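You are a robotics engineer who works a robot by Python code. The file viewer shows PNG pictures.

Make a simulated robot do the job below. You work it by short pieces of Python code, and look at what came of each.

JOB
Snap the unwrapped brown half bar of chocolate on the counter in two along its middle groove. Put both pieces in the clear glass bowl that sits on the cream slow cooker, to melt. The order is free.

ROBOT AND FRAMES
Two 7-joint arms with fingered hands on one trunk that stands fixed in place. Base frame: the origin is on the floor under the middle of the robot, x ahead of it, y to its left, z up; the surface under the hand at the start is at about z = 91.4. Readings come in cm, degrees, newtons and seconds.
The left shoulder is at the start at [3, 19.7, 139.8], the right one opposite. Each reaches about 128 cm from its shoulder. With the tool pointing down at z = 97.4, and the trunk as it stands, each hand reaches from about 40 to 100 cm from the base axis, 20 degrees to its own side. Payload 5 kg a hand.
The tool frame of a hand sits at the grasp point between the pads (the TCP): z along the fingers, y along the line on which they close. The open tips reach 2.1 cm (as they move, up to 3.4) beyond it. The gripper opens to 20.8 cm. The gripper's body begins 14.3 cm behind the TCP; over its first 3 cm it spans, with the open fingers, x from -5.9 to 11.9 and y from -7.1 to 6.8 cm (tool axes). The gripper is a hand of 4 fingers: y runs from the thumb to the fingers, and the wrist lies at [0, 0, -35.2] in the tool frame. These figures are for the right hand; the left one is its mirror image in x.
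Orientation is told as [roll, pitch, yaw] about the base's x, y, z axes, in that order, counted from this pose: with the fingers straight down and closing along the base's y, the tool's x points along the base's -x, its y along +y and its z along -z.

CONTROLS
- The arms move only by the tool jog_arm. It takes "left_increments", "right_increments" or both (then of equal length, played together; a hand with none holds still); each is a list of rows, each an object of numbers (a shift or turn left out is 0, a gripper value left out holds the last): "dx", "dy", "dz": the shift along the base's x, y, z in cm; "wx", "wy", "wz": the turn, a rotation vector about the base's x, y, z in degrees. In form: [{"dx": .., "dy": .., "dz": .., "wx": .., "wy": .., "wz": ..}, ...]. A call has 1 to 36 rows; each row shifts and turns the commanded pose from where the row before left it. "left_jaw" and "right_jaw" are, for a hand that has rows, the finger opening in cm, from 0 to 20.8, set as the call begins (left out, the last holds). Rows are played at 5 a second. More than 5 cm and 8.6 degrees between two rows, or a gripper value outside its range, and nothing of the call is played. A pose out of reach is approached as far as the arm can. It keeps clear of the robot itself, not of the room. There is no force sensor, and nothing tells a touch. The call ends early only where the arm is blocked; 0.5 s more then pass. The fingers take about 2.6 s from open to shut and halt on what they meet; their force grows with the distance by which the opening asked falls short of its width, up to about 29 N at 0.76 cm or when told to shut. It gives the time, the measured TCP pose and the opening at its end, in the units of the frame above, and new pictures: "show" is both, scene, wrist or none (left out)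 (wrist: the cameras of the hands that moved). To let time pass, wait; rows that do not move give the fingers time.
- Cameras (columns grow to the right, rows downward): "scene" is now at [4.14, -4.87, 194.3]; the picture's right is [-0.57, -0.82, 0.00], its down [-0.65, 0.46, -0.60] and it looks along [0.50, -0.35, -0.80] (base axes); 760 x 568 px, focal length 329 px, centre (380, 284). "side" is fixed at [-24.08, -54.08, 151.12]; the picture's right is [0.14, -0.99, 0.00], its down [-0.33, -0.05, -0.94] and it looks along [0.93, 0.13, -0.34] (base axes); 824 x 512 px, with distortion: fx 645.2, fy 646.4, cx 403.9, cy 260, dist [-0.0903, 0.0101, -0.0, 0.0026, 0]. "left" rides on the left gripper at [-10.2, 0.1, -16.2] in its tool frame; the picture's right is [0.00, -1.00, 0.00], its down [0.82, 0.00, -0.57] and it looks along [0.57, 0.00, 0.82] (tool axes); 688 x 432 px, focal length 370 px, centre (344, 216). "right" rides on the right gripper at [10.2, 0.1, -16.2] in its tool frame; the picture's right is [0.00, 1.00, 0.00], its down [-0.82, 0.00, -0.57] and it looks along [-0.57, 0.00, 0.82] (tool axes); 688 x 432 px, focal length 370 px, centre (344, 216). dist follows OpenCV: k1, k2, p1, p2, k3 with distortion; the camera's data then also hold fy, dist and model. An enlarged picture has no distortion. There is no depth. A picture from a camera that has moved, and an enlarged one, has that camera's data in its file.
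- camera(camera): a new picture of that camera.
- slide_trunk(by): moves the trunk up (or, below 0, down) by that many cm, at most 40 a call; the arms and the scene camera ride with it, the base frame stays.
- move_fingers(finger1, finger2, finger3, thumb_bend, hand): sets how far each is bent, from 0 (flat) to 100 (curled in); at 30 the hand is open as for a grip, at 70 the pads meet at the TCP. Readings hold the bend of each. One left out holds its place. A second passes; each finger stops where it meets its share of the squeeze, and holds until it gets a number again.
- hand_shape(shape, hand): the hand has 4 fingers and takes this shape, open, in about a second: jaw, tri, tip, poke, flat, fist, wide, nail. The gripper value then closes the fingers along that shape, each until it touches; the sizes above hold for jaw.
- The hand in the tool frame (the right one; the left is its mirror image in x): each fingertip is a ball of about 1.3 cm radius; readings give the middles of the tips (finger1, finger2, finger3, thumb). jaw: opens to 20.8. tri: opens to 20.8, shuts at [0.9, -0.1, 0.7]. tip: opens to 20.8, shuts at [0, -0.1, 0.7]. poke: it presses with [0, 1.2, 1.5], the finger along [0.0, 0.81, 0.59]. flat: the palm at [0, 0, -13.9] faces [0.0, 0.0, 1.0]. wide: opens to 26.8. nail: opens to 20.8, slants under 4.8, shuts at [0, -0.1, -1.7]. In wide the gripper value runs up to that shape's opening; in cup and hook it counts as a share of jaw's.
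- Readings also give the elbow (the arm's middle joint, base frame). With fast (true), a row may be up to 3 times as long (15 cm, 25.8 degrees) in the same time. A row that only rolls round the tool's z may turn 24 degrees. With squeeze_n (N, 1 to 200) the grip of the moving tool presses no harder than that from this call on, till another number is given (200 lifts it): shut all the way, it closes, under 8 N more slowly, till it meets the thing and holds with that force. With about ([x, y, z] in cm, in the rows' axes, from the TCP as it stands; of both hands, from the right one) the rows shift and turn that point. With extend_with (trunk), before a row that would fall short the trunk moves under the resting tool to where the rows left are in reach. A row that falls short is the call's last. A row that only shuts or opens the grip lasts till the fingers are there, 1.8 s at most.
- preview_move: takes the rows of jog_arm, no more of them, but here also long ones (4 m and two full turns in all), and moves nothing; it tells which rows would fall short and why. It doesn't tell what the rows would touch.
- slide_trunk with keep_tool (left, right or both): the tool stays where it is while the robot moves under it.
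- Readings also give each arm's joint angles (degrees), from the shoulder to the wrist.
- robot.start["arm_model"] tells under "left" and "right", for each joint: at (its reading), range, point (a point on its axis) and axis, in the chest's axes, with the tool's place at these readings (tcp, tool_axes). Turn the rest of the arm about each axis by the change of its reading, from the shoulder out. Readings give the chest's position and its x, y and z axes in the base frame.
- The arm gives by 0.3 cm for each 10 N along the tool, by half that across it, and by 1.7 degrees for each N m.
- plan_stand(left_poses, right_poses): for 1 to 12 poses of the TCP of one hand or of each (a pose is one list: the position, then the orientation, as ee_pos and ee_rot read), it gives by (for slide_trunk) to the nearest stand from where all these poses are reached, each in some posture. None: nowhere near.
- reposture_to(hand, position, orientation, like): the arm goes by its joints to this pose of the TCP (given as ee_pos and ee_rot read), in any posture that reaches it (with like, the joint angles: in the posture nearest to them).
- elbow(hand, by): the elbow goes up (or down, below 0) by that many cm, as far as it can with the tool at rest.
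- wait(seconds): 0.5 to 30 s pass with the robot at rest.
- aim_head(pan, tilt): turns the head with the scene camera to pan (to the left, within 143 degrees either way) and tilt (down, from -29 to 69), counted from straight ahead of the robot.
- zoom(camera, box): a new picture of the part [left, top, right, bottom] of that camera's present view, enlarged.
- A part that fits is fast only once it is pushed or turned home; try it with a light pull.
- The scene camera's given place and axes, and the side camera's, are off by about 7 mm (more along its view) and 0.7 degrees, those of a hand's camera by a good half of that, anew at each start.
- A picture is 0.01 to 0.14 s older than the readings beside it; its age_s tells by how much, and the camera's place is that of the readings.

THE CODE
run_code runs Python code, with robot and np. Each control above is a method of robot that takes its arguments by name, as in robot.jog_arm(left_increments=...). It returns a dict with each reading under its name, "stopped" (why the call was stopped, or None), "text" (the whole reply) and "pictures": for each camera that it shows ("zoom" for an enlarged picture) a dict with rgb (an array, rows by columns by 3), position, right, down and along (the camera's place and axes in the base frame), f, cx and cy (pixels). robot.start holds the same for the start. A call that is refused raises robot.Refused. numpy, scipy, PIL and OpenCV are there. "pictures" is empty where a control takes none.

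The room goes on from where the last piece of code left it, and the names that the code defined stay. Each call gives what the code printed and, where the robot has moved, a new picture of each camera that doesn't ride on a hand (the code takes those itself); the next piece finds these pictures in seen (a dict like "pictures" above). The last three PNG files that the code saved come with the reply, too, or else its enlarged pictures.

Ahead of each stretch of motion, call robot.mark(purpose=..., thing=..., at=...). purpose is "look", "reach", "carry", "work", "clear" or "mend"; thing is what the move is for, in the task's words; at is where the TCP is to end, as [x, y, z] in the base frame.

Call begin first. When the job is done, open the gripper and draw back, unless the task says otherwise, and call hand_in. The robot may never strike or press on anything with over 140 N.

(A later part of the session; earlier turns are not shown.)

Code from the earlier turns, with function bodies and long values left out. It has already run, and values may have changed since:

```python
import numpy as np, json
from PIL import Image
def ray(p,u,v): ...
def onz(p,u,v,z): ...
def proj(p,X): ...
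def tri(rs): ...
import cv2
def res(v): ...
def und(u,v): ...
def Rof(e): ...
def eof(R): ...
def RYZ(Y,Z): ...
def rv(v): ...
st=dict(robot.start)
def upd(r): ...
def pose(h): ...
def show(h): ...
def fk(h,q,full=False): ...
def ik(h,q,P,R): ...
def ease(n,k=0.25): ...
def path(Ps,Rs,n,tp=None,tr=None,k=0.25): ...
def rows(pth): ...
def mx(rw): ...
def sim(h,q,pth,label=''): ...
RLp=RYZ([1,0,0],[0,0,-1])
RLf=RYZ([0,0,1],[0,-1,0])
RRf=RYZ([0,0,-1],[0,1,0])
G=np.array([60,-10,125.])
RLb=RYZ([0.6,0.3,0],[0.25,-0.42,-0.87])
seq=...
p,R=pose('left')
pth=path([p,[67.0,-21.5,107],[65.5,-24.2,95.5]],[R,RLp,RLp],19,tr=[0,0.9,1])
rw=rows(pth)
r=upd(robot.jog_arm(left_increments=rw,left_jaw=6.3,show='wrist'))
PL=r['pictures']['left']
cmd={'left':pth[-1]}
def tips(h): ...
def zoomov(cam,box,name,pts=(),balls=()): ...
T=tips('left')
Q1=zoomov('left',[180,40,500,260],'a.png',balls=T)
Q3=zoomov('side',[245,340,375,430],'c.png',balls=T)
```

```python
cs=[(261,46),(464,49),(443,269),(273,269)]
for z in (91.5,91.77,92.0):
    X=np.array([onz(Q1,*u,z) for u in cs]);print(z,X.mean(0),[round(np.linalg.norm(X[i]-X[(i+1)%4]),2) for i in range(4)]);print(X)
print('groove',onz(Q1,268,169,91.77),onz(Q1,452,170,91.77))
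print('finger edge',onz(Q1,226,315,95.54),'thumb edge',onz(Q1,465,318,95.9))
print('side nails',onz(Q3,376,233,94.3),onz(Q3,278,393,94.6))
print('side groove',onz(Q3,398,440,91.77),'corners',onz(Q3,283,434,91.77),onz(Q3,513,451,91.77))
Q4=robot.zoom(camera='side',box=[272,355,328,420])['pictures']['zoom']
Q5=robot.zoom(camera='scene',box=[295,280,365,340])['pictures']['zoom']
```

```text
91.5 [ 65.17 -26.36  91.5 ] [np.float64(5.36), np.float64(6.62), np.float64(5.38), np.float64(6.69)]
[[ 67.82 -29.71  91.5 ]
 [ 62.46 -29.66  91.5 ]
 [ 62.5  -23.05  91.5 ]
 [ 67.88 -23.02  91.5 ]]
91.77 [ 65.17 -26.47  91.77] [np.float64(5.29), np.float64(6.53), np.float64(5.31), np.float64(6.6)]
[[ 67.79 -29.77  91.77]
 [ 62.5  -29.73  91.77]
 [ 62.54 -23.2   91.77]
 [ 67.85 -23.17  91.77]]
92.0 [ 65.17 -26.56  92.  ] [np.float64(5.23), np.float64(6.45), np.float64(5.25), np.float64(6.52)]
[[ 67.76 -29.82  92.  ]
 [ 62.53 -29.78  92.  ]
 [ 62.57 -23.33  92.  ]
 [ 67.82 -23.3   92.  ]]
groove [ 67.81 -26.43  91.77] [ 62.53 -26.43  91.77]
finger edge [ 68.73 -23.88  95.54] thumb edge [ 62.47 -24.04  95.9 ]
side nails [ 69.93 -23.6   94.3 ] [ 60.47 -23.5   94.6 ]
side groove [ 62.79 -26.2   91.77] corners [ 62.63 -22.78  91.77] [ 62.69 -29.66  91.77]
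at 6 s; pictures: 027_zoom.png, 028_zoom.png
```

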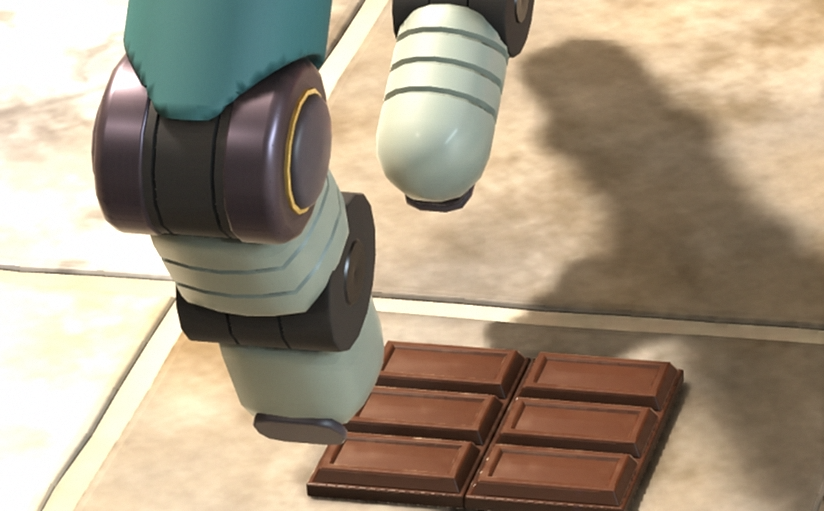

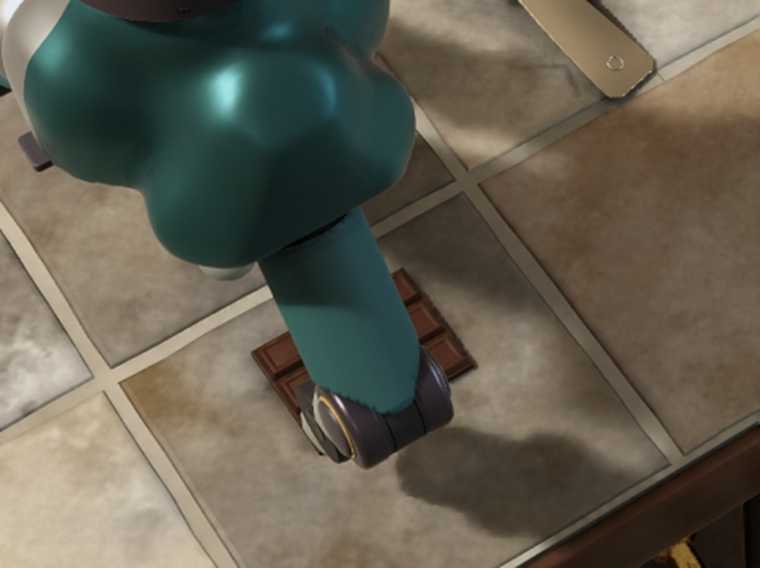

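```python
def go(h,Ps,Rs,n,jaw=None,tp=None,tr=None,k=0.25,hold=0,**kw):
    p,R=cmd[h]
    pth=path([p]+list(Ps),[R]+list(Rs),n,tp=tp,tr=tr,k=k);rw=rows(pth)+[{}]*hold
    print('max step',mx(rows(pth)))
    a={h+'_increments':[r_ if r_ else dict(dx=0.0) for r_ in rw]}
    if jaw is not None:a[h+'_jaw']=jaw
    r=upd(robot.jog_arm(**a,**kw));cmd[h]=pth[-1];show(h);return r
robot.mark(purpose='reach',thing='half bar of chocolate',at=[65.08,-24.8,92.55])
r=go('left',[[65.1,-24.75,94.0],[65.08,-24.8,92.55]],[RLp],6,jaw=5.5)
T=tips('left');print(T)
Q1=zoomov('left',[180,80,500,300],'a.png',balls=T)
Q3=zoomov('side',[255,365,355,435],'c.png')
```

```text
max step (np.float64(0.67), np.float64(0.0))
left ee_pos [65.02, -24.66, 92.49]
left ee_rot [-0.3, 0.2, -90.0]
left grip_width 5.5
left shape nail
left bend [0.0, 62.0, 0.0, 48.0]
left fingertips [[-3.7, 16.48, -1.95], [0.03, 3.98, -0.86], [3.68, 16.5, -1.99], [0.04, -4.35, -1.07]]
left joint angles [-29.8, 72.3, 2.1, 78.4, -28.4, 43.7, 53.9]
left elbow [43.66, 0.98, 157.49]
stopped None t 7.5 chest [0.53, -0.37, 139.64]
[[ 81.51 -28.37  94.34]
 [ 69.   -24.63  93.33]
 [ 81.53 -20.99  94.41]
 [ 60.68 -24.62  93.58]]
at 8 s; pictures: scene, side, a.png, c.png
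```

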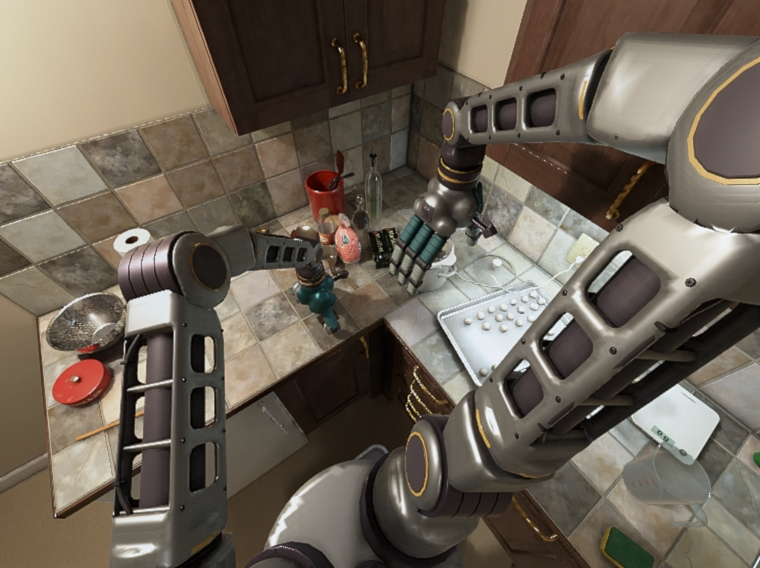

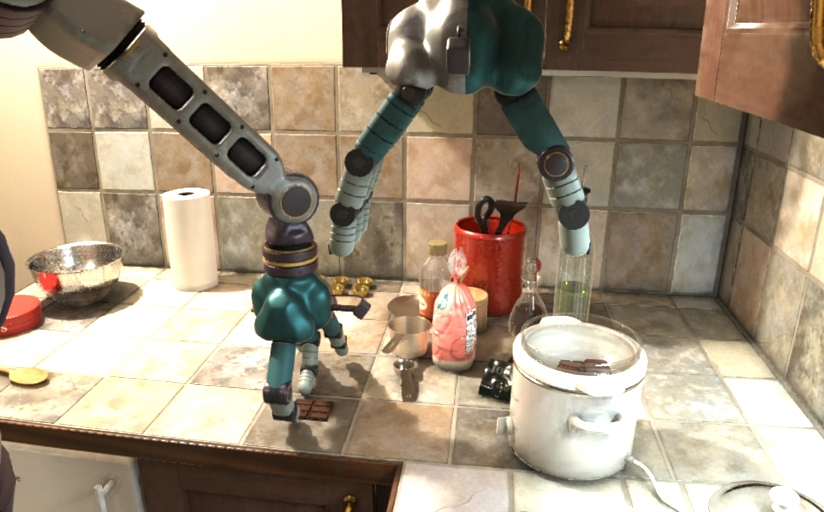

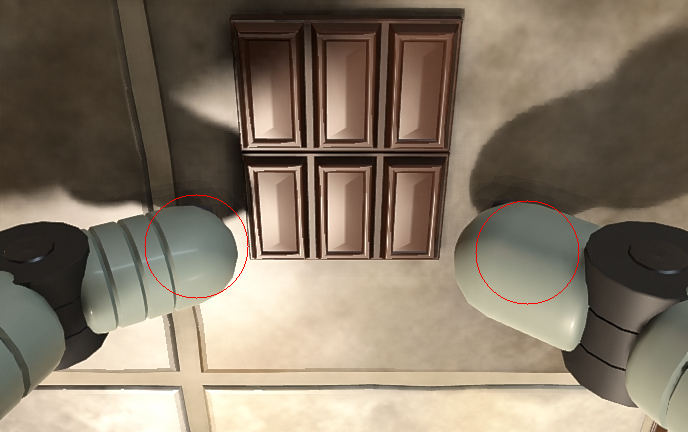

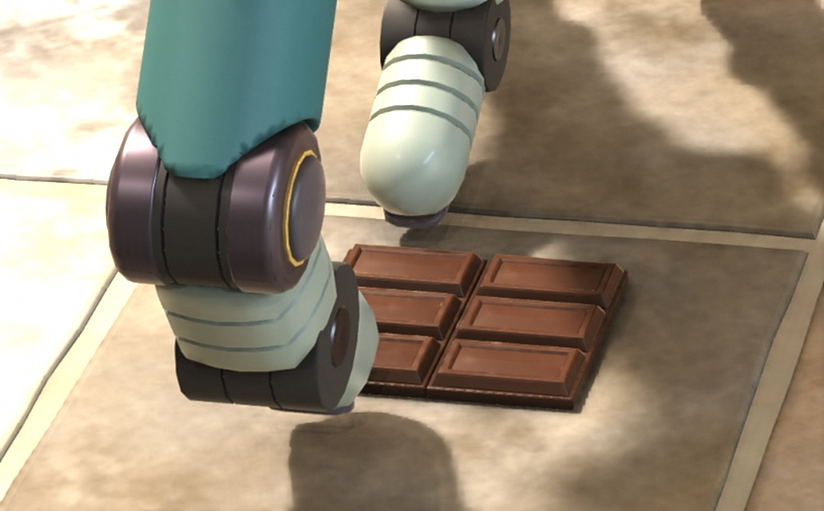

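```python
robot.mark(purpose='reach',thing='half bar of chocolate',at=[65.1,-24.85,91.4])
r=go('left',[[65.12,-24.85,91.42]],[RLp],5,jaw=5.1)
T=tips('left');print(T)
Q1=zoomov('left',[180,80,500,300],'a.png',balls=T)
Q3=zoomov('side',[255,365,355,435],'c.png')
```

```text
max step (np.float64(0.29), np.float64(0.0))
left ee_pos [64.99, -24.63, 91.56]
left ee_rot [-0.2, 0.2, -90.0]
left grip_width 4.93
left shape nail
left bend [1.0, 64.0, 1.0, 51.0]
left fingertips [[-3.69, 16.01, -1.61], [0.01, 3.94, -1.3], [3.67, 16.02, -1.49], [-0.11, -4.14, -1.61]]
left joint angles [-29.8, 73.2, 1.9, 78.0, -28.4, 43.1, 53.9]
left elbow [43.59, 0.9, 156.74]
stopped None t 9.0 chest [0.53, -0.37, 139.64]
[[ 81.01 -28.33  93.1 ]
 [ 68.93 -24.62  92.85]
 [ 81.02 -20.97  93.01]
 [ 60.86 -24.75  93.18]]
at 9 s; pictures: scene, side, a.png, c.png
```

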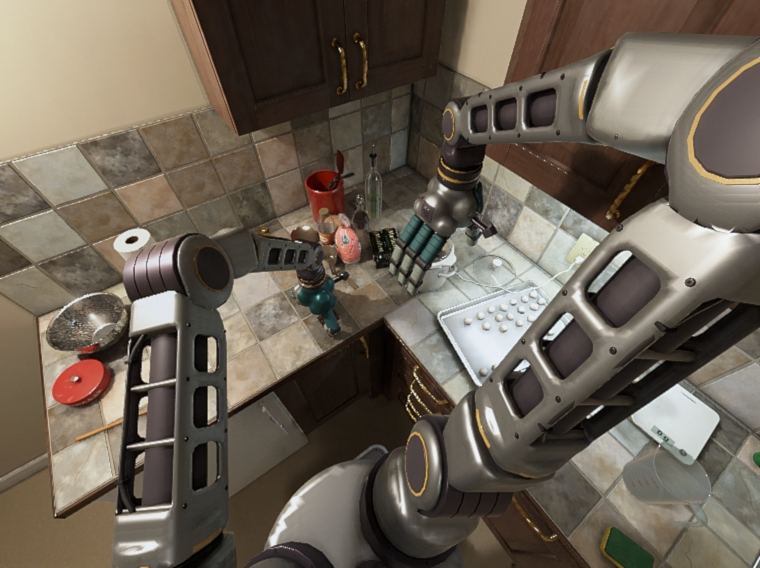

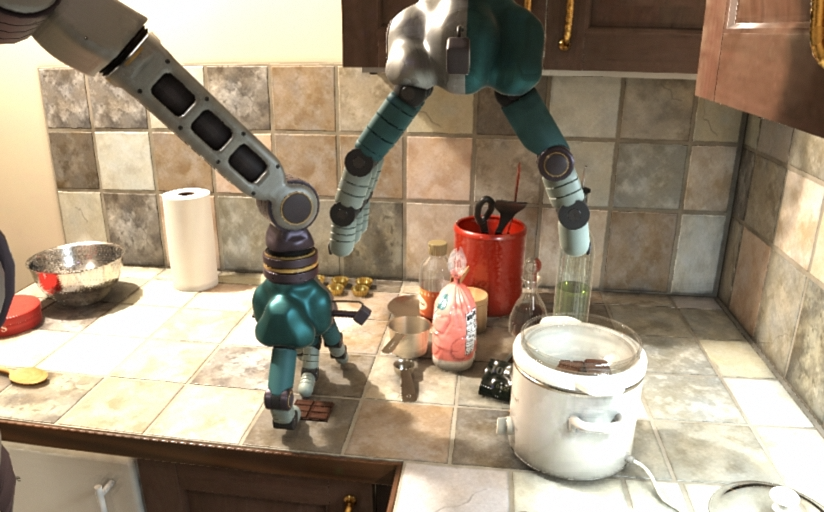

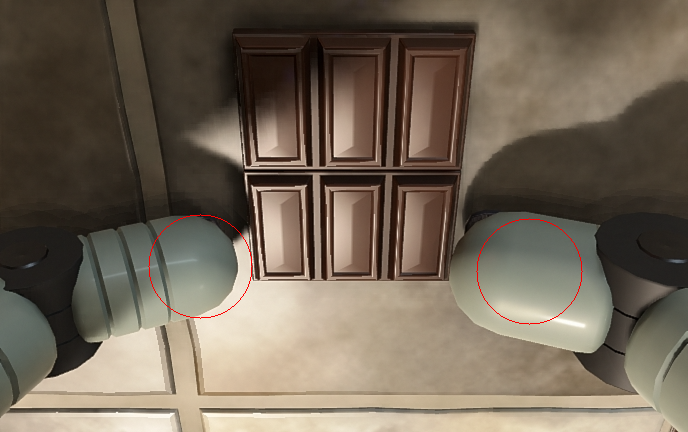

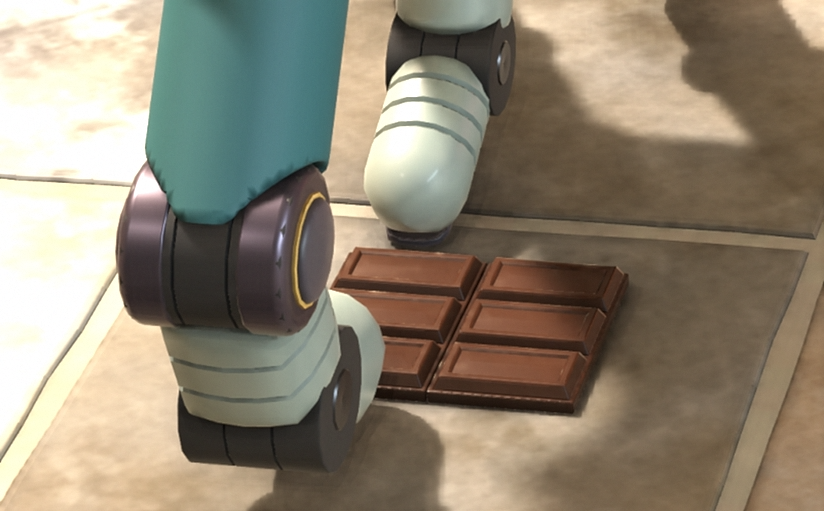

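```python
r=upd(robot.jog_arm(left_increments=[dict(dx=0.0)],left_jaw=0,squeeze_n=6));show('left')
Q1=zoomov('left',[180,80,500,300],'a.png')
print(tips('left'))
```

```text
left ee_pos [65.31, -24.71, 91.87]
left ee_rot [0.7, 0.1, -89.9]
left grip_width 4.47
left shape nail
left bend [9.0, 67.0, 10.0, 51.0]
left fingertips [[-3.69, 14.73, -0.64], [-0.01, 3.29, -1.6], [3.69, 14.74, -0.42], [-0.02, -3.93, -1.71]]
left joint angles [-30.2, 72.8, 1.5, 78.7, -28.8, 42.1, 54.6]
left elbow [43.67, 0.97, 157.31]
stopped None t 10.2 chest [0.51, -0.35, 139.65]
[[ 80.04 -28.38  92.68]
 [ 68.58 -24.72  93.51]
 [ 80.04 -21.    92.48]
 [ 61.36 -24.74  93.53]]
at 10 s; pictures: scene, side, a.png
```

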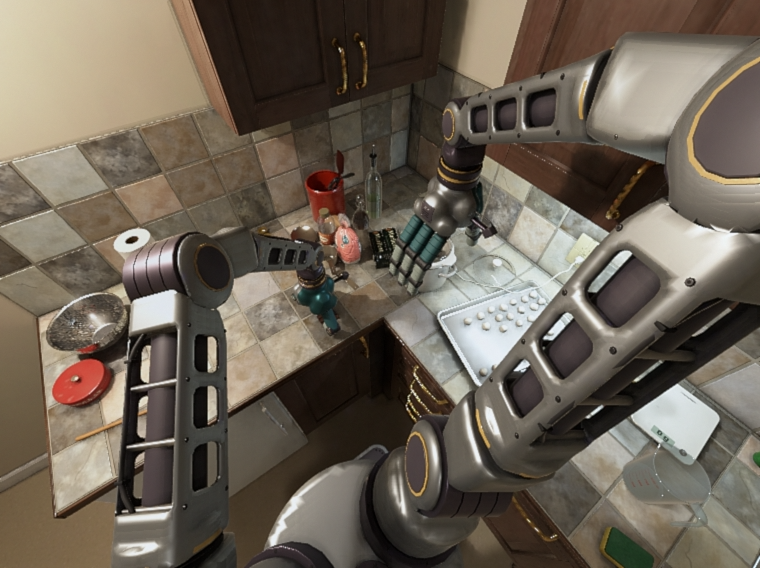

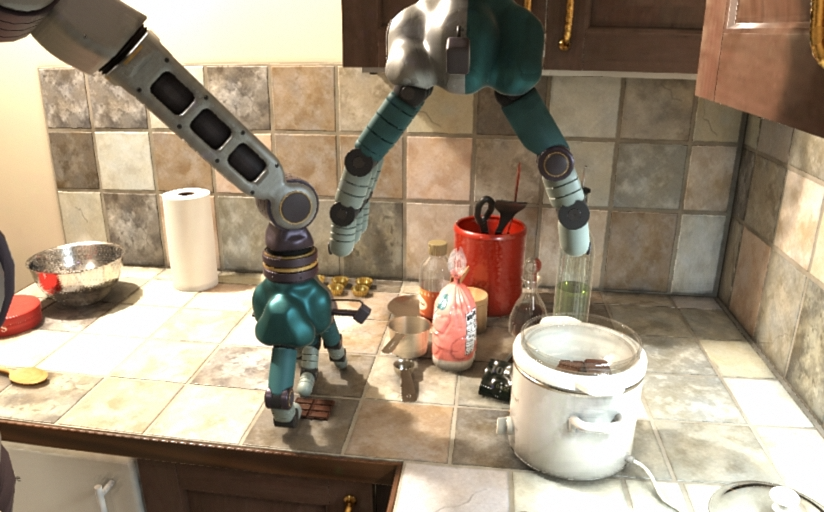

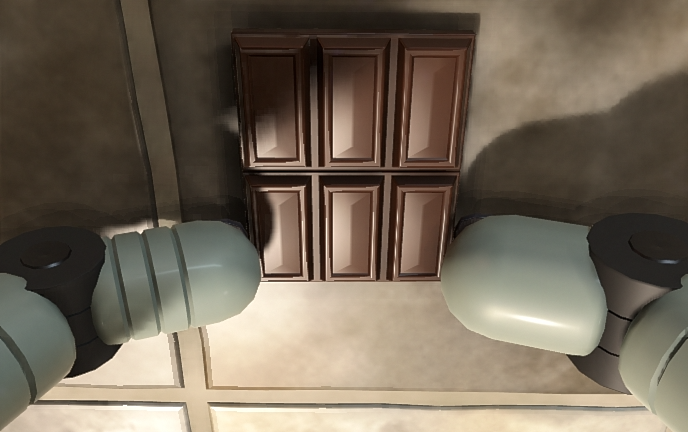

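```python
robot.mark(purpose='carry',thing='half bar of chocolate',at=[65.1,-24.85,95.4])
r=upd(robot.jog_arm(left_increments=[dict(dz=0.8)]*5));cmd['left']=(cmd['left'][0]+[0,0,4.0],cmd['left'][1]);show('left')
Q1=zoomov('left',[180,80,500,300],'a.png')
Q3=zoomov('side',[255,345,355,415],'c.png')
Q2=zoomov('right',[430,140,590,250],'b.png')
print(tips('left'))
```

```text
left ee_pos [65.0, -24.66, 95.42]
left ee_rot [-0.2, 0.2, -90.1]
left grip_width 4.52
left shape nail
left bend [17.0, 67.0, 25.0, 51.0]
left fingertips [[-3.7, 13.39, 0.19], [-0.01, 3.29, -1.6], [3.71, 12.49, 0.51], [0.05, -3.87, -1.78]]
left joint angles [-29.7, 70.0, 3.4, 79.3, -29.0, 45.5, 54.4]
left elbow [42.92, 2.2, 159.55]
stopped None t 11.7 chest [0.51, -0.41, 139.58]
[[ 78.38 -28.38  95.17]
 [ 68.3  -24.68  97.01]
 [ 77.49 -20.97  94.88]
 [ 61.14 -24.61  97.21]]
at 12 s; pictures: scene, side, a.png, c.png, b.png
```

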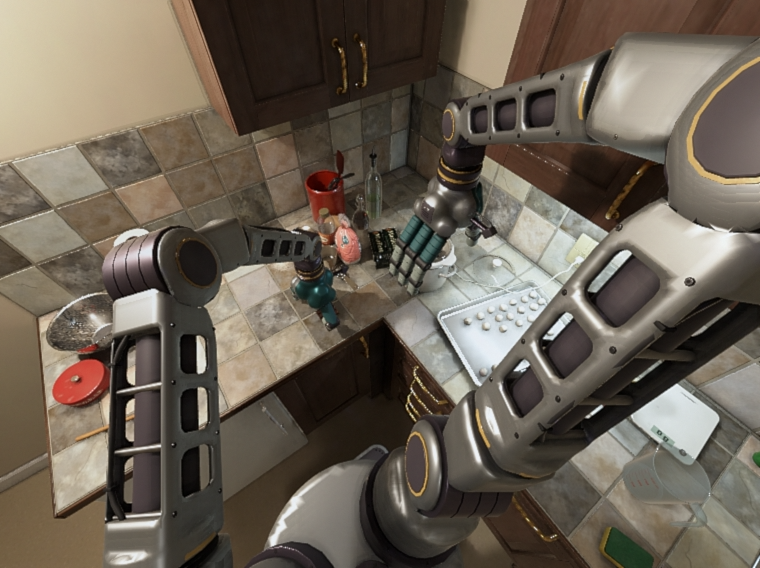

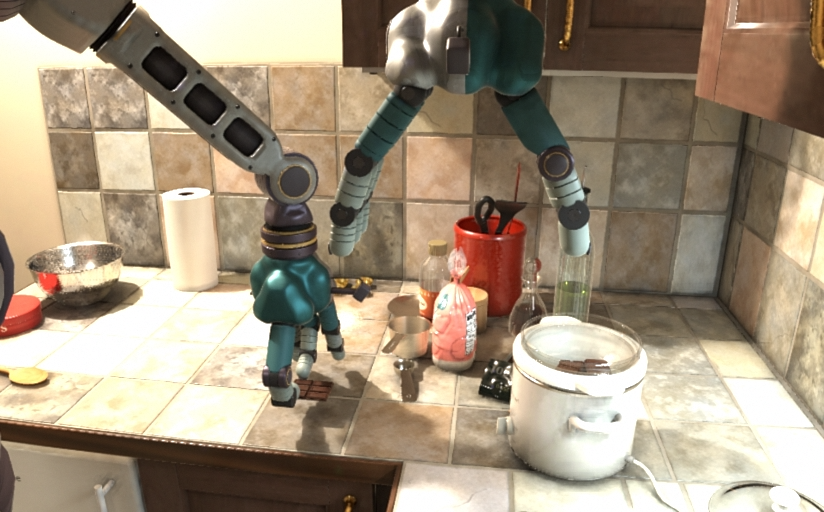

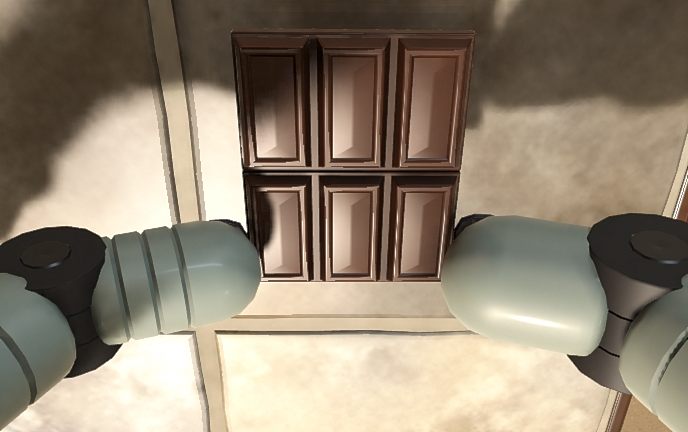

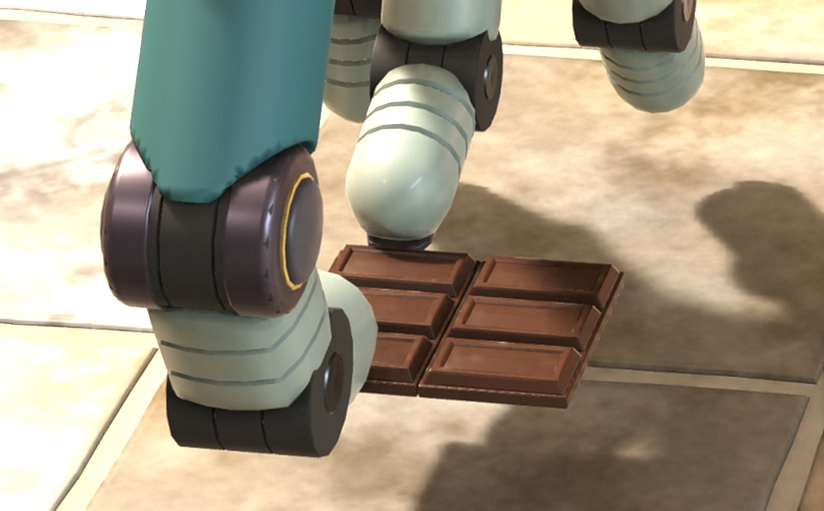

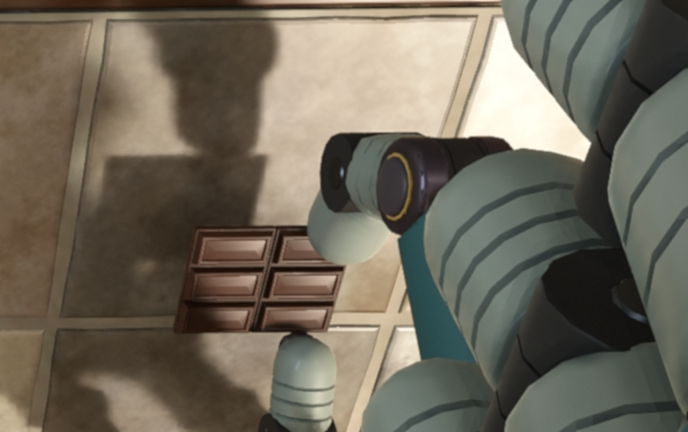

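```python
r=robot.camera(camera='left');print(r['text']);Image.fromarray(r['pictures']['left']['rgb']).save('l.png')
```

```text
taken
at 12 s; pictures: l.png
```

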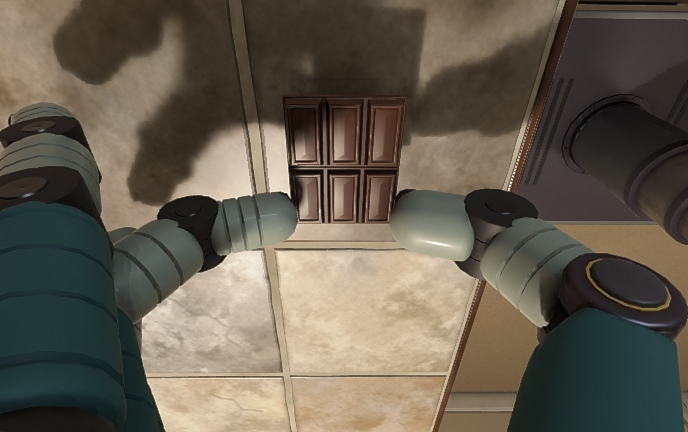

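```python
robot.mark(purpose='reach',thing='free half of the chocolate bar',at=[62,-13,124])
upd(robot.hand_shape(shape='tip',hand='right'));show('right');show('left')
```

```text
right ee_pos [40.62, -51.11, 130.96]
right ee_rot [0.1, 0.1, 0.0]
right grip_width 20.79
right shape tip
right bend [2.0, 30.0, 2.0, 23.0]
right fingertips [[3.74, 15.96, -1.58], [0.08, 11.6, 0.85], [-3.71, 15.98, -1.47], [-0.01, -12.02, 0.64]]
right joint angles [31.8, -5.6, 3.3, 117.1, -19.9, 60.1, -109.8]
right elbow [2.85, -35.74, 185.16]
stopped None t 12.6 chest [0.52, -0.41, 139.58]
left ee_pos [65.03, -24.65, 95.41]
left ee_rot [-0.3, 0.2, -90.1]
left grip_width 4.52
left shape nail
left bend [17.0, 67.0, 25.0, 51.0]
left fingertips [[-3.7, 13.39, 0.19], [-0.01, 3.29, -1.6], [3.71, 12.49, 0.51], [0.05, -3.87, -1.78]]
left joint angles [-29.7, 70.0, 3.4, 79.2, -29.0, 45.5, 54.4]
left elbow [42.92, 2.2, 159.55]
stopped None t 12.6 chest [0.52, -0.41, 139.58]
at 13 s; pictures: scene, side
```

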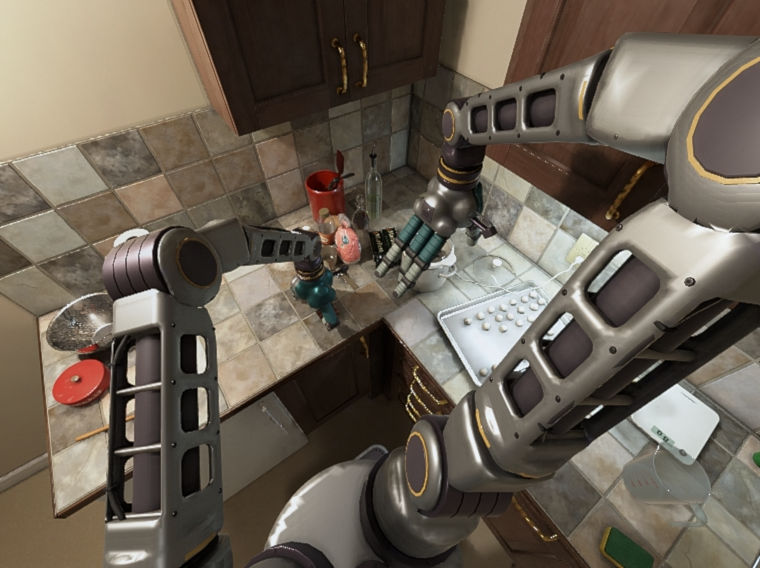

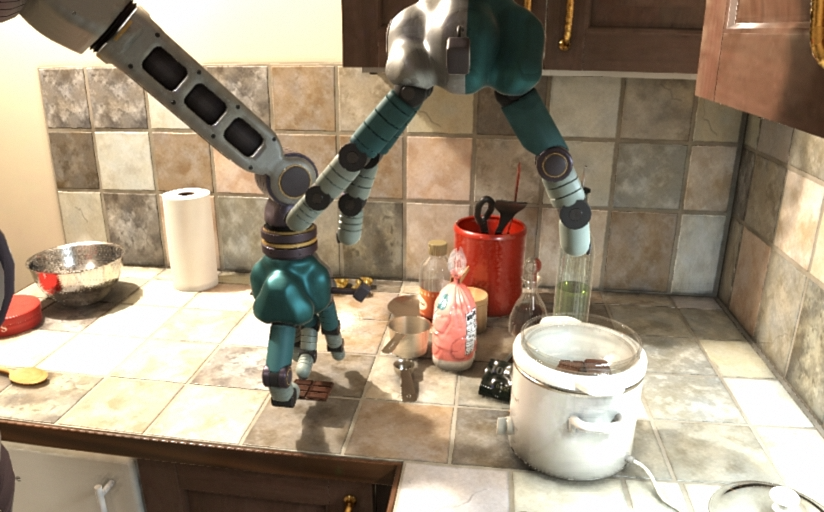

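```python
def finger_pts(base,tip,sgn):
    # coupled 3-link finger in the tool's y-z plane
    Ls=np.array([8.4,5.4,2.8]);d=np.array([sgn*(tip[1]-base[1]),tip[2]-base[2]]);D=np.linalg.norm(d)
    qs=np.radians(np.linspace(0,70,141));ch=np.array([np.sum(Ls*np.exp(-1j*q*np.arange(3))) for q in qs])
    i=np.argmin(abs(abs(ch)-D));a0=np.arctan2(d[0],d[1])-np.angle(ch[i]);P=np.array(base,float);out=[]
    for k,(L_,rad) in enumerate(zip(Ls,(1.8,1.6,1.4))):
        a=a0-k*qs[i];v=np.array([0,sgn*np.sin(a),np.cos(a)])
        for t in np.linspace(0,1,6)[1:]: out.append(np.r_[P+v*L_*t,rad+(0.2 if sgn<0 else 0)])
        P=P+v*L_
    return out
def spheres(h,ft):
    m=1 if h=='right' else -1;S=[]
    for i,t in enumerate(ft):
        S+=finger_pts([t[0],5 if i<3 else -5,-14.3],t,1 if i<3 else -1)
    for x in(-3,0,3):
        for y in(-4,0,4):
            for z in(-17,-20): S.append([x,y,z,3.4])
    for z in(-25,-30,-35): S.append([0,0,z,6])
    S+= [[m*10.2,0,-16.2,2.4],[m*8,0,-18,1.5],[m*10.8,0,-18,2.2]]
    return np.array(S)
def wsp(S,P,R): return np.c_[S[:,:3]@R.T+P,S[:,3]]
def gap(A,B): return (np.linalg.norm(A[:,None,:3]-B[None,:,:3],axis=2)-A[:,None,3]-B[None,:,3]).min()
G=np.array([63,-6,123.])
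n=32
pl=path([cmd['left'][0],[64.8,-21,104],G+[0.25,2.05,-0.2]],[RLp,RLp],22);pl=pl+[pl[-1]]*(n-22)
p,R=pose('right')
Rs=[rv([90*t,0,0])@R@rv([0,0,180*t]) for t in np.linspace(0,1,13)];Rs[-1]=RRf
print(Rs[6],Rs[-2])
pr_=path([p,[51,-36,128.5],G+[0.88,-8.5,0]],Rs,n,k=0.16)
SL=spheres('left',st['left_fingertips']);SR=spheres('right',st['right_fingertips'])
print(np.round([gap(wsp(SL,*a),wsp(SR,*b)) for a,b in zip(pl,pr_)],1))
print(mx(rows(pl)),mx(rows(pr_)))
q=st['right_joint angles']
for i in range(0,n,8): q=sim('right',q,pr_[i:i+9],str(i))
print(robot.preview_move(left_increments=rows(pl),right_increments=rows(pr_))['text'])
```

```text
[[ 0.    1.   -0.  ]
 [ 0.71  0.    0.71]
 [ 0.71 -0.   -0.71]] [[ 0.97  0.26 -0.  ]
 [ 0.04 -0.12  0.99]
 [ 0.26 -0.96 -0.13]]
[16.  15.7 15.  13.7 11.9 10.2  9.1  8.3  8.3  7.2  6.4  5.7  4.   3.3
  4.3  6.5  9.2 12.  14.5 16.8 16.9 15.6 13.4 11.1  8.9  6.6  4.5  2.4
  0.8 -0.  -0.1 -0.   0. ]
(np.float64(2.11), np.float64(0.0)) (np.float64(1.62), np.float64(7.37))
0 right [ 33.   4.   3. 109.  -2.  67. -82.] err 0.0 elbow [  9. -40. 183.] wrist [ 46. -55. 163.]
8 right [ 32.  18.   0. 103.  22.  74. -41.] err 0.0 elbow [ 19. -44. 178.] wrist [ 53. -58. 153.]
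16 right [30. 36. -2. 98. 43. 83.  1.] err 0.0 elbow [ 30. -47. 168.] wrist [ 60. -56. 136.]
24 right [28. 50. -2. 93. 56. 91. 31.] err 0.0 elbow [ 38. -47. 159.] wrist [ 64. -50. 123.]
every row is in reach
left fingertips at the last pose, as now bent (base frame): [[76.7, -7.5, 122.6], [66.5, -3.8, 124.4], [75.7, -0.1, 122.2], [59.3, -3.8, 124.7]]
right fingertips at the last pose, as now bent (base frame): [[67.5, -15.8, 107.2], [63.8, -13.4, 111.5], [60.1, -15.8, 107.2], [63.8, -13.8, 135.1]]
at 13 s; pictures: scene, side
```

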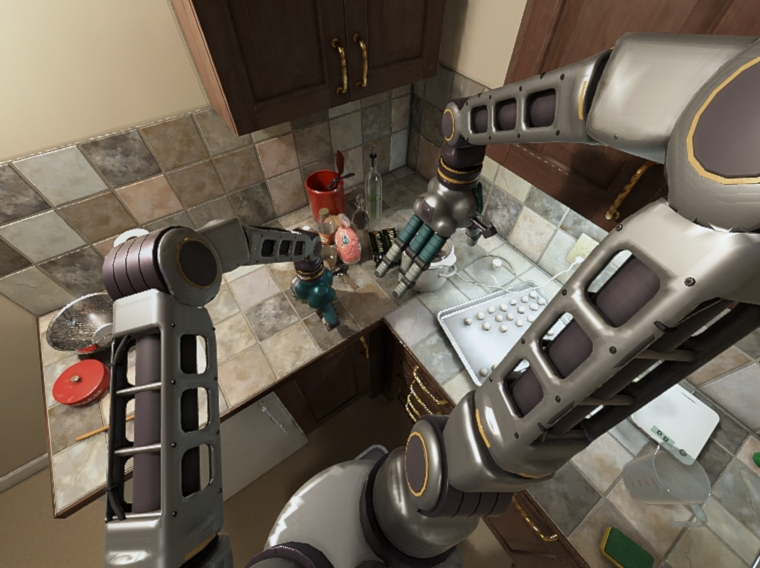

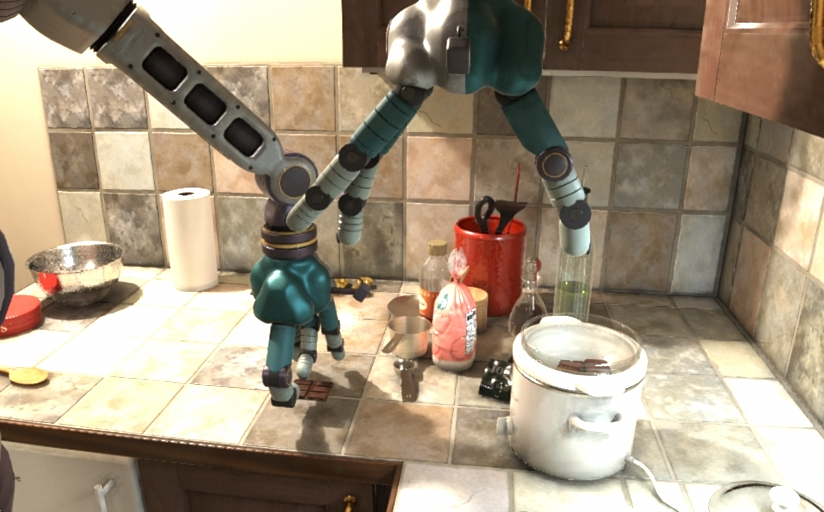

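```python
pl=path([cmd['left'][0],[64.8,-21,104],G+[0.25,2.05,-0.2]],[RLp,RLp],19);pl=pl+[pl[-1]]*(n-19)
pr_=path([p,[50,-38,128.5],G+[0.88,-8.5,0]],Rs,n,k=0.16,tp=[0,0.5,1])
ftc=[st['right_fingertips'][0],[0,2.8,1.3],st['right_fingertips'][2],[0,-3,1.1]]
SRc=spheres('right',ftc)
g=np.array([gap(wsp(SL,*a),wsp(SR if i<13 else SRc,*b)) for i,(a,b) in enumerate(zip(pl,pr_))]);print(np.round(g,1))
print('final',gap(wsp(SL,*pl[-1]),wsp(SRc,G+[0.88,-2.7,0],RRf)))
assert g.min()>3.5
robot.mark(purpose='carry',thing='half bar of chocolate, to the other hand',at=list(map(float,pl[-1][0])))
r=upd(robot.jog_arm(left_increments=rows(pl),right_increments=rows(pr_),right_jaw=3.0,show='wrist'))
cmd['left']=pl[-1];cmd['right']=pr_[-1];show('left');show('right')
Image.fromarray(r['pictures']['left']['rgb']).save('l.png');Image.fromarray(r['pictures']['right']['rgb']).save('r.png')
```

```text
[16.  15.8 15.3 14.4 13.4 12.6 12.1 12.3 11.2 10.4 10.2  9.   9.  10.
 12.1 14.8 17.4 19.5 21.  20.7 19.6 17.8 16.  14.3 12.7 10.9  9.3  7.9
  7.1  6.7  6.7  6.7  6.7]
final 1.7956373569343882
left ee_pos [63.32, -3.83, 122.86]
left ee_rot [-0.3, 0.2, -90.1]
left grip_width 4.45
left shape nail
left bend [17.0, 67.0, 25.0, 51.0]
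left fingertips [[-3.7, 13.39, 0.19], [0.07, 3.31, -1.45], [3.71, 12.49, 0.51], [0.04, -3.82, -2.02]]
left joint angles [-21.2, 35.1, 5.7, 98.2, -25.1, 58.8, 41.6]
left elbow [32.13, 21.25, 178.21]
stopped None t 20.0 chest [0.64, -0.16, 139.65]
right ee_pos [63.89, -14.35, 123.11]
right ee_rot [-90.3, 0.1, 180.0]
right grip_width 2.94
right shape tip
right bend [0.0, 64.0, 0.0, 64.0]
right fingertips [[3.72, 16.31, -1.97], [-0.02, 2.7, 0.9], [-3.73, 16.42, -1.92], [0.03, -3.03, 0.56]]
right joint angles [26.8, 49.7, -3.2, 93.7, 56.9, 91.6, 30.0]
right elbow [37.81, -46.24, 159.69]
stopped None t 20.0 chest [0.64, -0.16, 139.65]
at 20 s; pictures: scene, side, l.png, r.png
```

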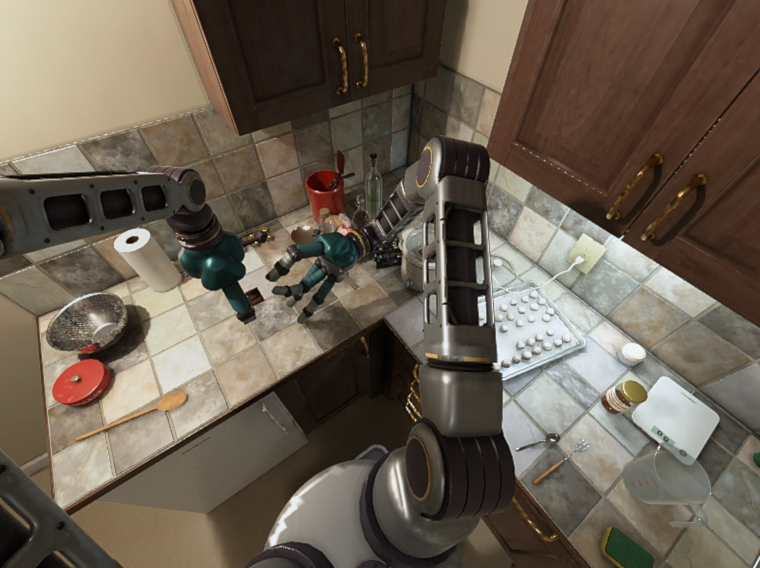

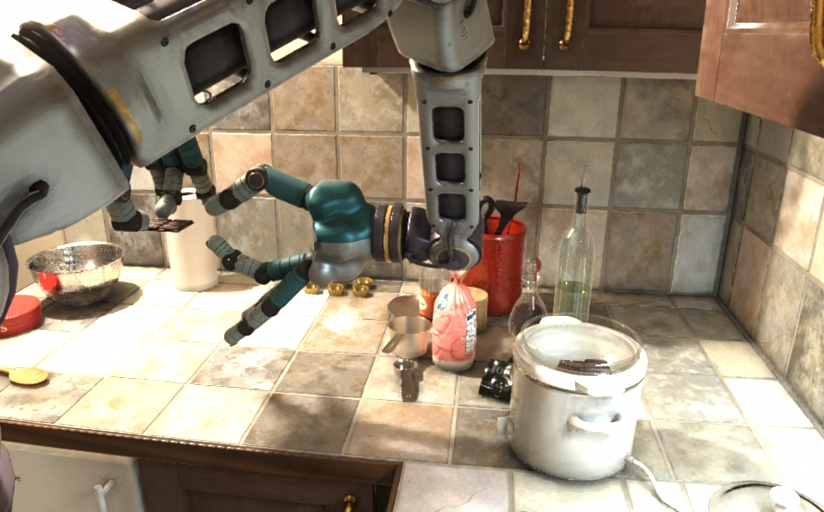

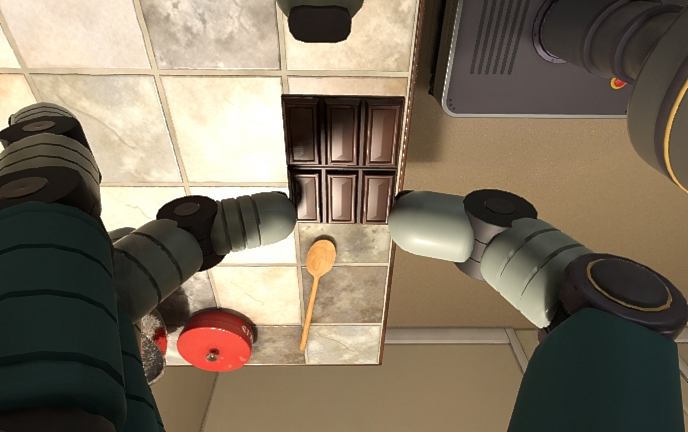

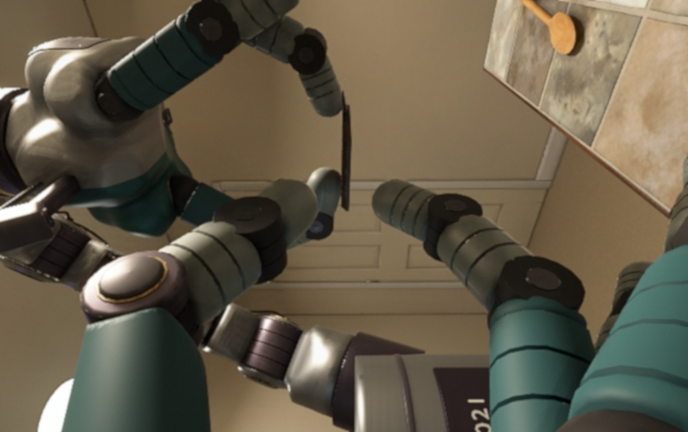

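```python
TL=tips('left');TR=tips('right');print(TL,TR)
def barpts(c,R=np.eye(3)):
    return [np.array(c)+R@np.array([x,y,z]) for x in(-2.64,2.64) for y in(-3.33,0,3.33) for z in(-0.35,0.02)]
Gm=pose('left')[0]+[-0.22,-2.05,0.2];print(Gm)
Q2=zoomov('right',[220,70,480,250],'a.png',balls=[TL[1],TL[3],TR[1],TR[3]],pts=barpts(Gm))
Q3=zoomov('side',[105,185,245,275],'b.png',balls=[TL[1],TL[3],TR[1],TR[3]],pts=barpts(Gm))
Q1=zoomov('left',[160,0,540,260],'c.png',balls=[TL[1],TL[3],TR[3]],pts=barpts(Gm))
```

```text
[[ 76.7   -7.55 122.59]
 [ 66.64  -3.77 124.29]
 [ 75.81  -0.14 122.3 ]
 [ 59.51  -3.79 124.9 ]] [[ 67.64 -16.23 106.8 ]
 [ 63.87 -13.44 120.41]
 [ 60.19 -16.18 106.67]
 [ 63.91 -13.81 126.14]]
[ 63.1   -5.88 123.06]
at 20 s; pictures: a.png, b.png, c.png
```

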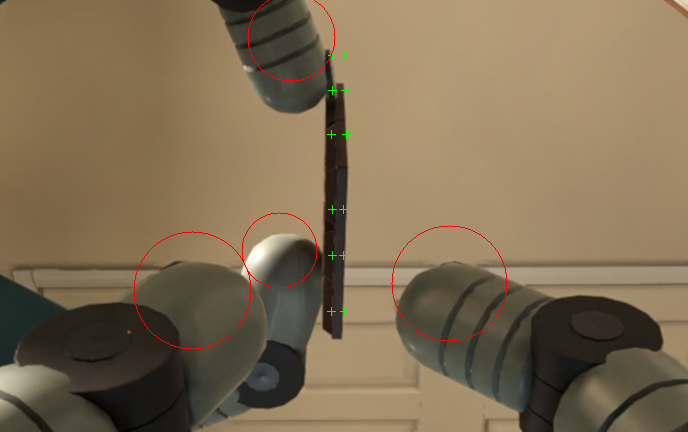

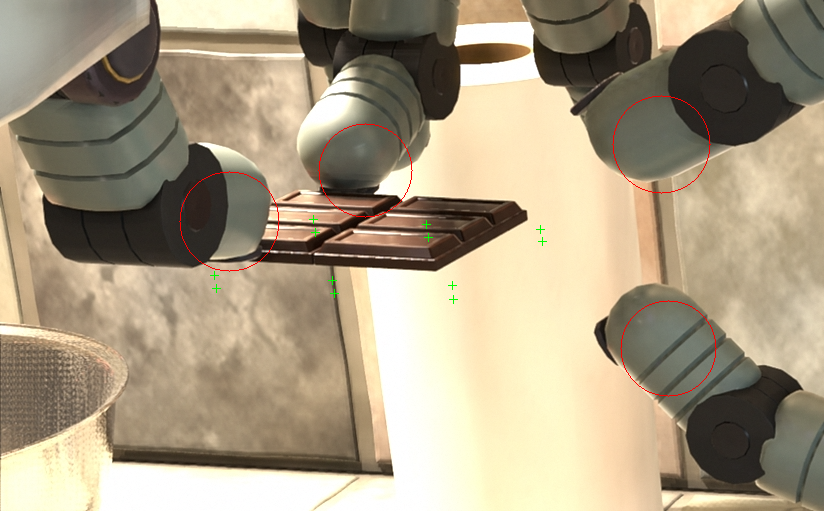

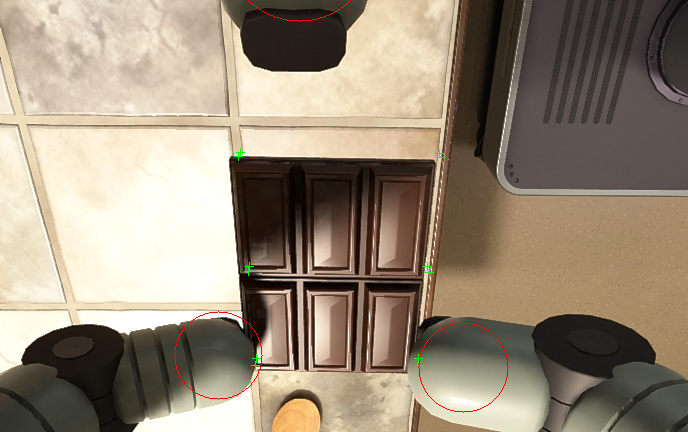

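```python
robot.mark(purpose='reach',thing='free half of the chocolate bar',at=[64.5,-8.4,123.2])
r=go('right',[[64.42,-11.5,123.08],[64.5,-8.52,123.1]],[RRf,RRf],8,jaw=2.2,tr=[0,.5,1])
TL=tips('left');TR=tips('right');print(TR)
Q2=zoomov('right',[220,110,480,290],'a.png')
Q3=zoomov('side',[105,185,245,275],'b.png')
Q1=zoomov('left',[160,0,540,260],'c.png',pts=[[TR[3][0],TR[3][1],123.55]])
```

```text
max step (np.float64(0.98), np.float64(0.0))
right ee_pos [64.32, -8.5, 123.25]
right ee_rot [-90.4, 0.2, -179.9]
right grip_width 2.07
right shape tip
right bend [0.0, 66.0, 0.0, 66.0]
right fingertips [[3.61, 16.39, -1.98], [-0.05, 2.35, 0.91], [-3.66, 16.43, -2.01], [0.12, -2.63, 0.67]]
right joint angles [23.7, 49.9, -1.2, 97.1, 59.6, 86.7, 29.1]
right elbow [39.01, -44.22, 160.04]
stopped None t 22.0 chest [0.64, -0.14, 139.65]
[[ 67.99 -10.36 106.86]
 [ 64.28  -7.57 120.91]
 [ 60.72 -10.4  106.79]
 [ 64.43  -7.85 125.89]]
at 22 s; pictures: scene, side, a.png, b.png, c.png
```

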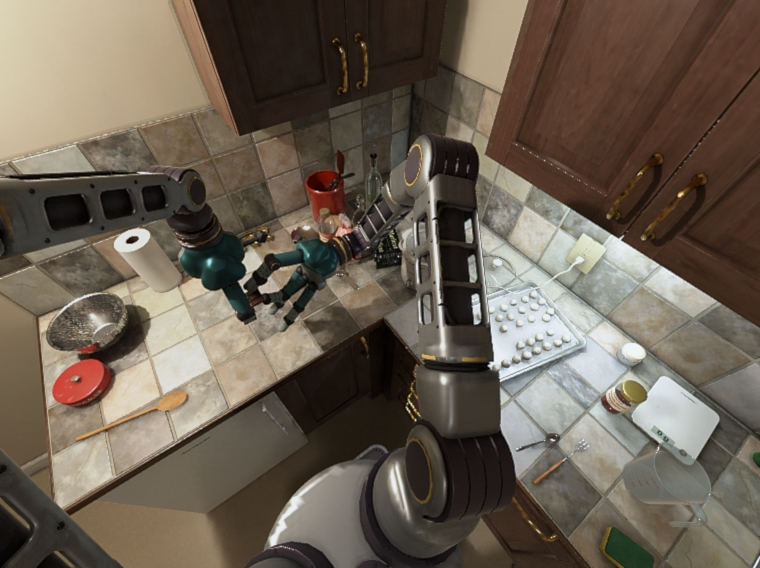

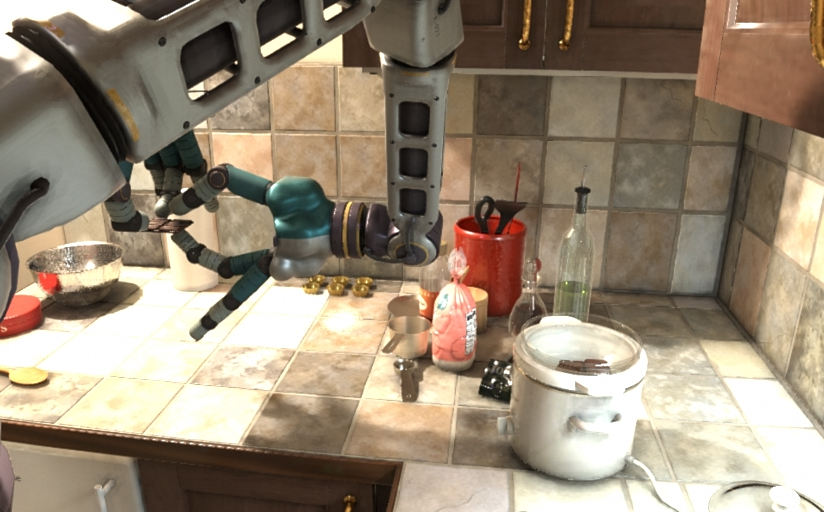

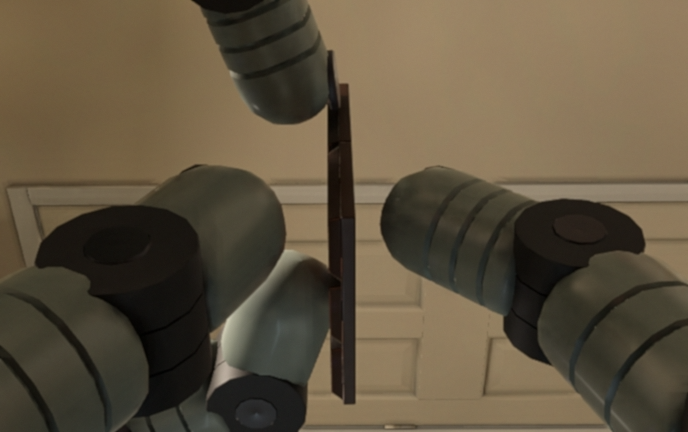

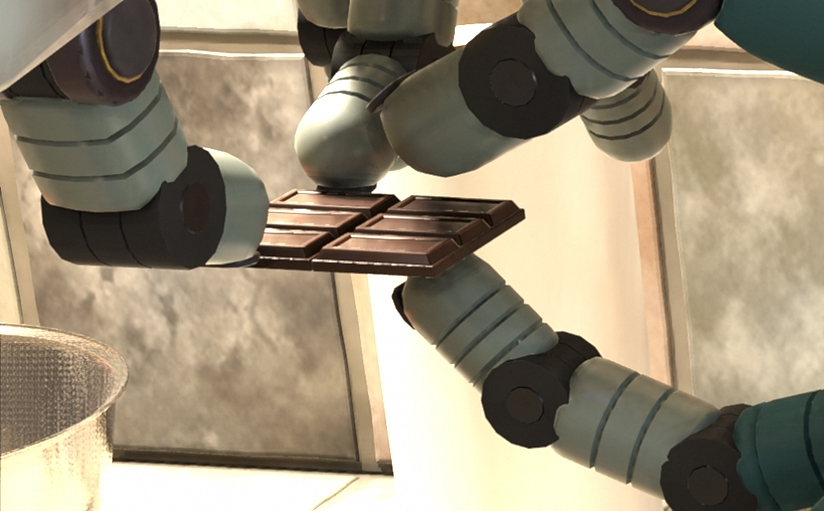

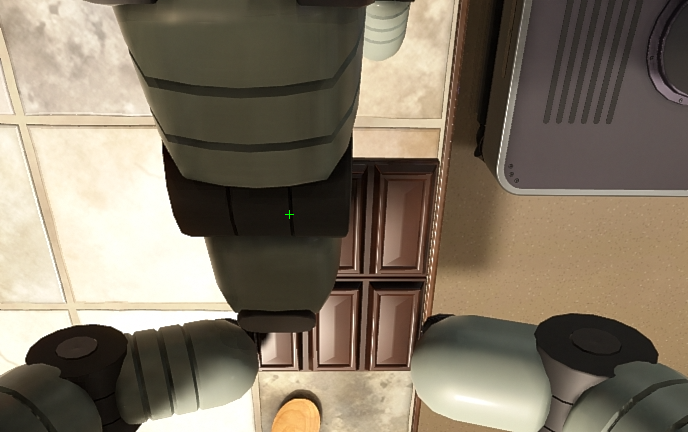

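```python
r=upd(robot.jog_arm(right_increments=[dict(dx=0.0)],right_jaw=0,squeeze_n=200));show('right');show('left')
print(tips('right'))
Q2=zoomov('right',[220,110,480,290],'a.png')
Q3=zoomov('side',[105,185,245,275],'b.png')
```

```text
right ee_pos [64.57, -8.33, 123.29]
right ee_rot [-90.3, 0.1, -179.8]
right grip_width 0.18
right shape tip
right bend [6.0, 70.0, 5.0, 70.0]
right fingertips [[3.66, 15.51, -1.28], [0.04, 1.3, 0.77], [-3.71, 15.47, -1.17], [0.03, -1.45, 0.45]]
right joint angles [23.7, 49.9, -1.2, 97.1, 59.6, 86.6, 29.1]
right elbow [39.01, -44.22, 160.04]
stopped None t 23.4 chest [0.64, -0.13, 139.65]
left ee_pos [63.33, -3.86, 122.9]
left ee_rot [-0.3, 0.2, -90.1]
left grip_width 4.44
left shape nail
left bend [17.0, 67.0, 25.0, 51.0]
left fingertips [[-3.7, 13.39, 0.19], [0.04, 3.36, -1.62], [3.71, 12.49, 0.51], [-0.01, -3.91, -1.74]]
left joint angles [-21.3, 35.1, 5.7, 98.2, -25.1, 58.8, 41.7]
left elbow [32.13, 21.25, 178.21]
stopped None t 23.4 chest [0.64, -0.13, 139.65]
[[ 68.26  -9.52 107.78]
 [ 64.61  -7.55 121.99]
 [ 60.89  -9.43 107.81]
 [ 64.6   -7.89 124.74]]
at 23 s; pictures: scene, side, a.png, b.png
```

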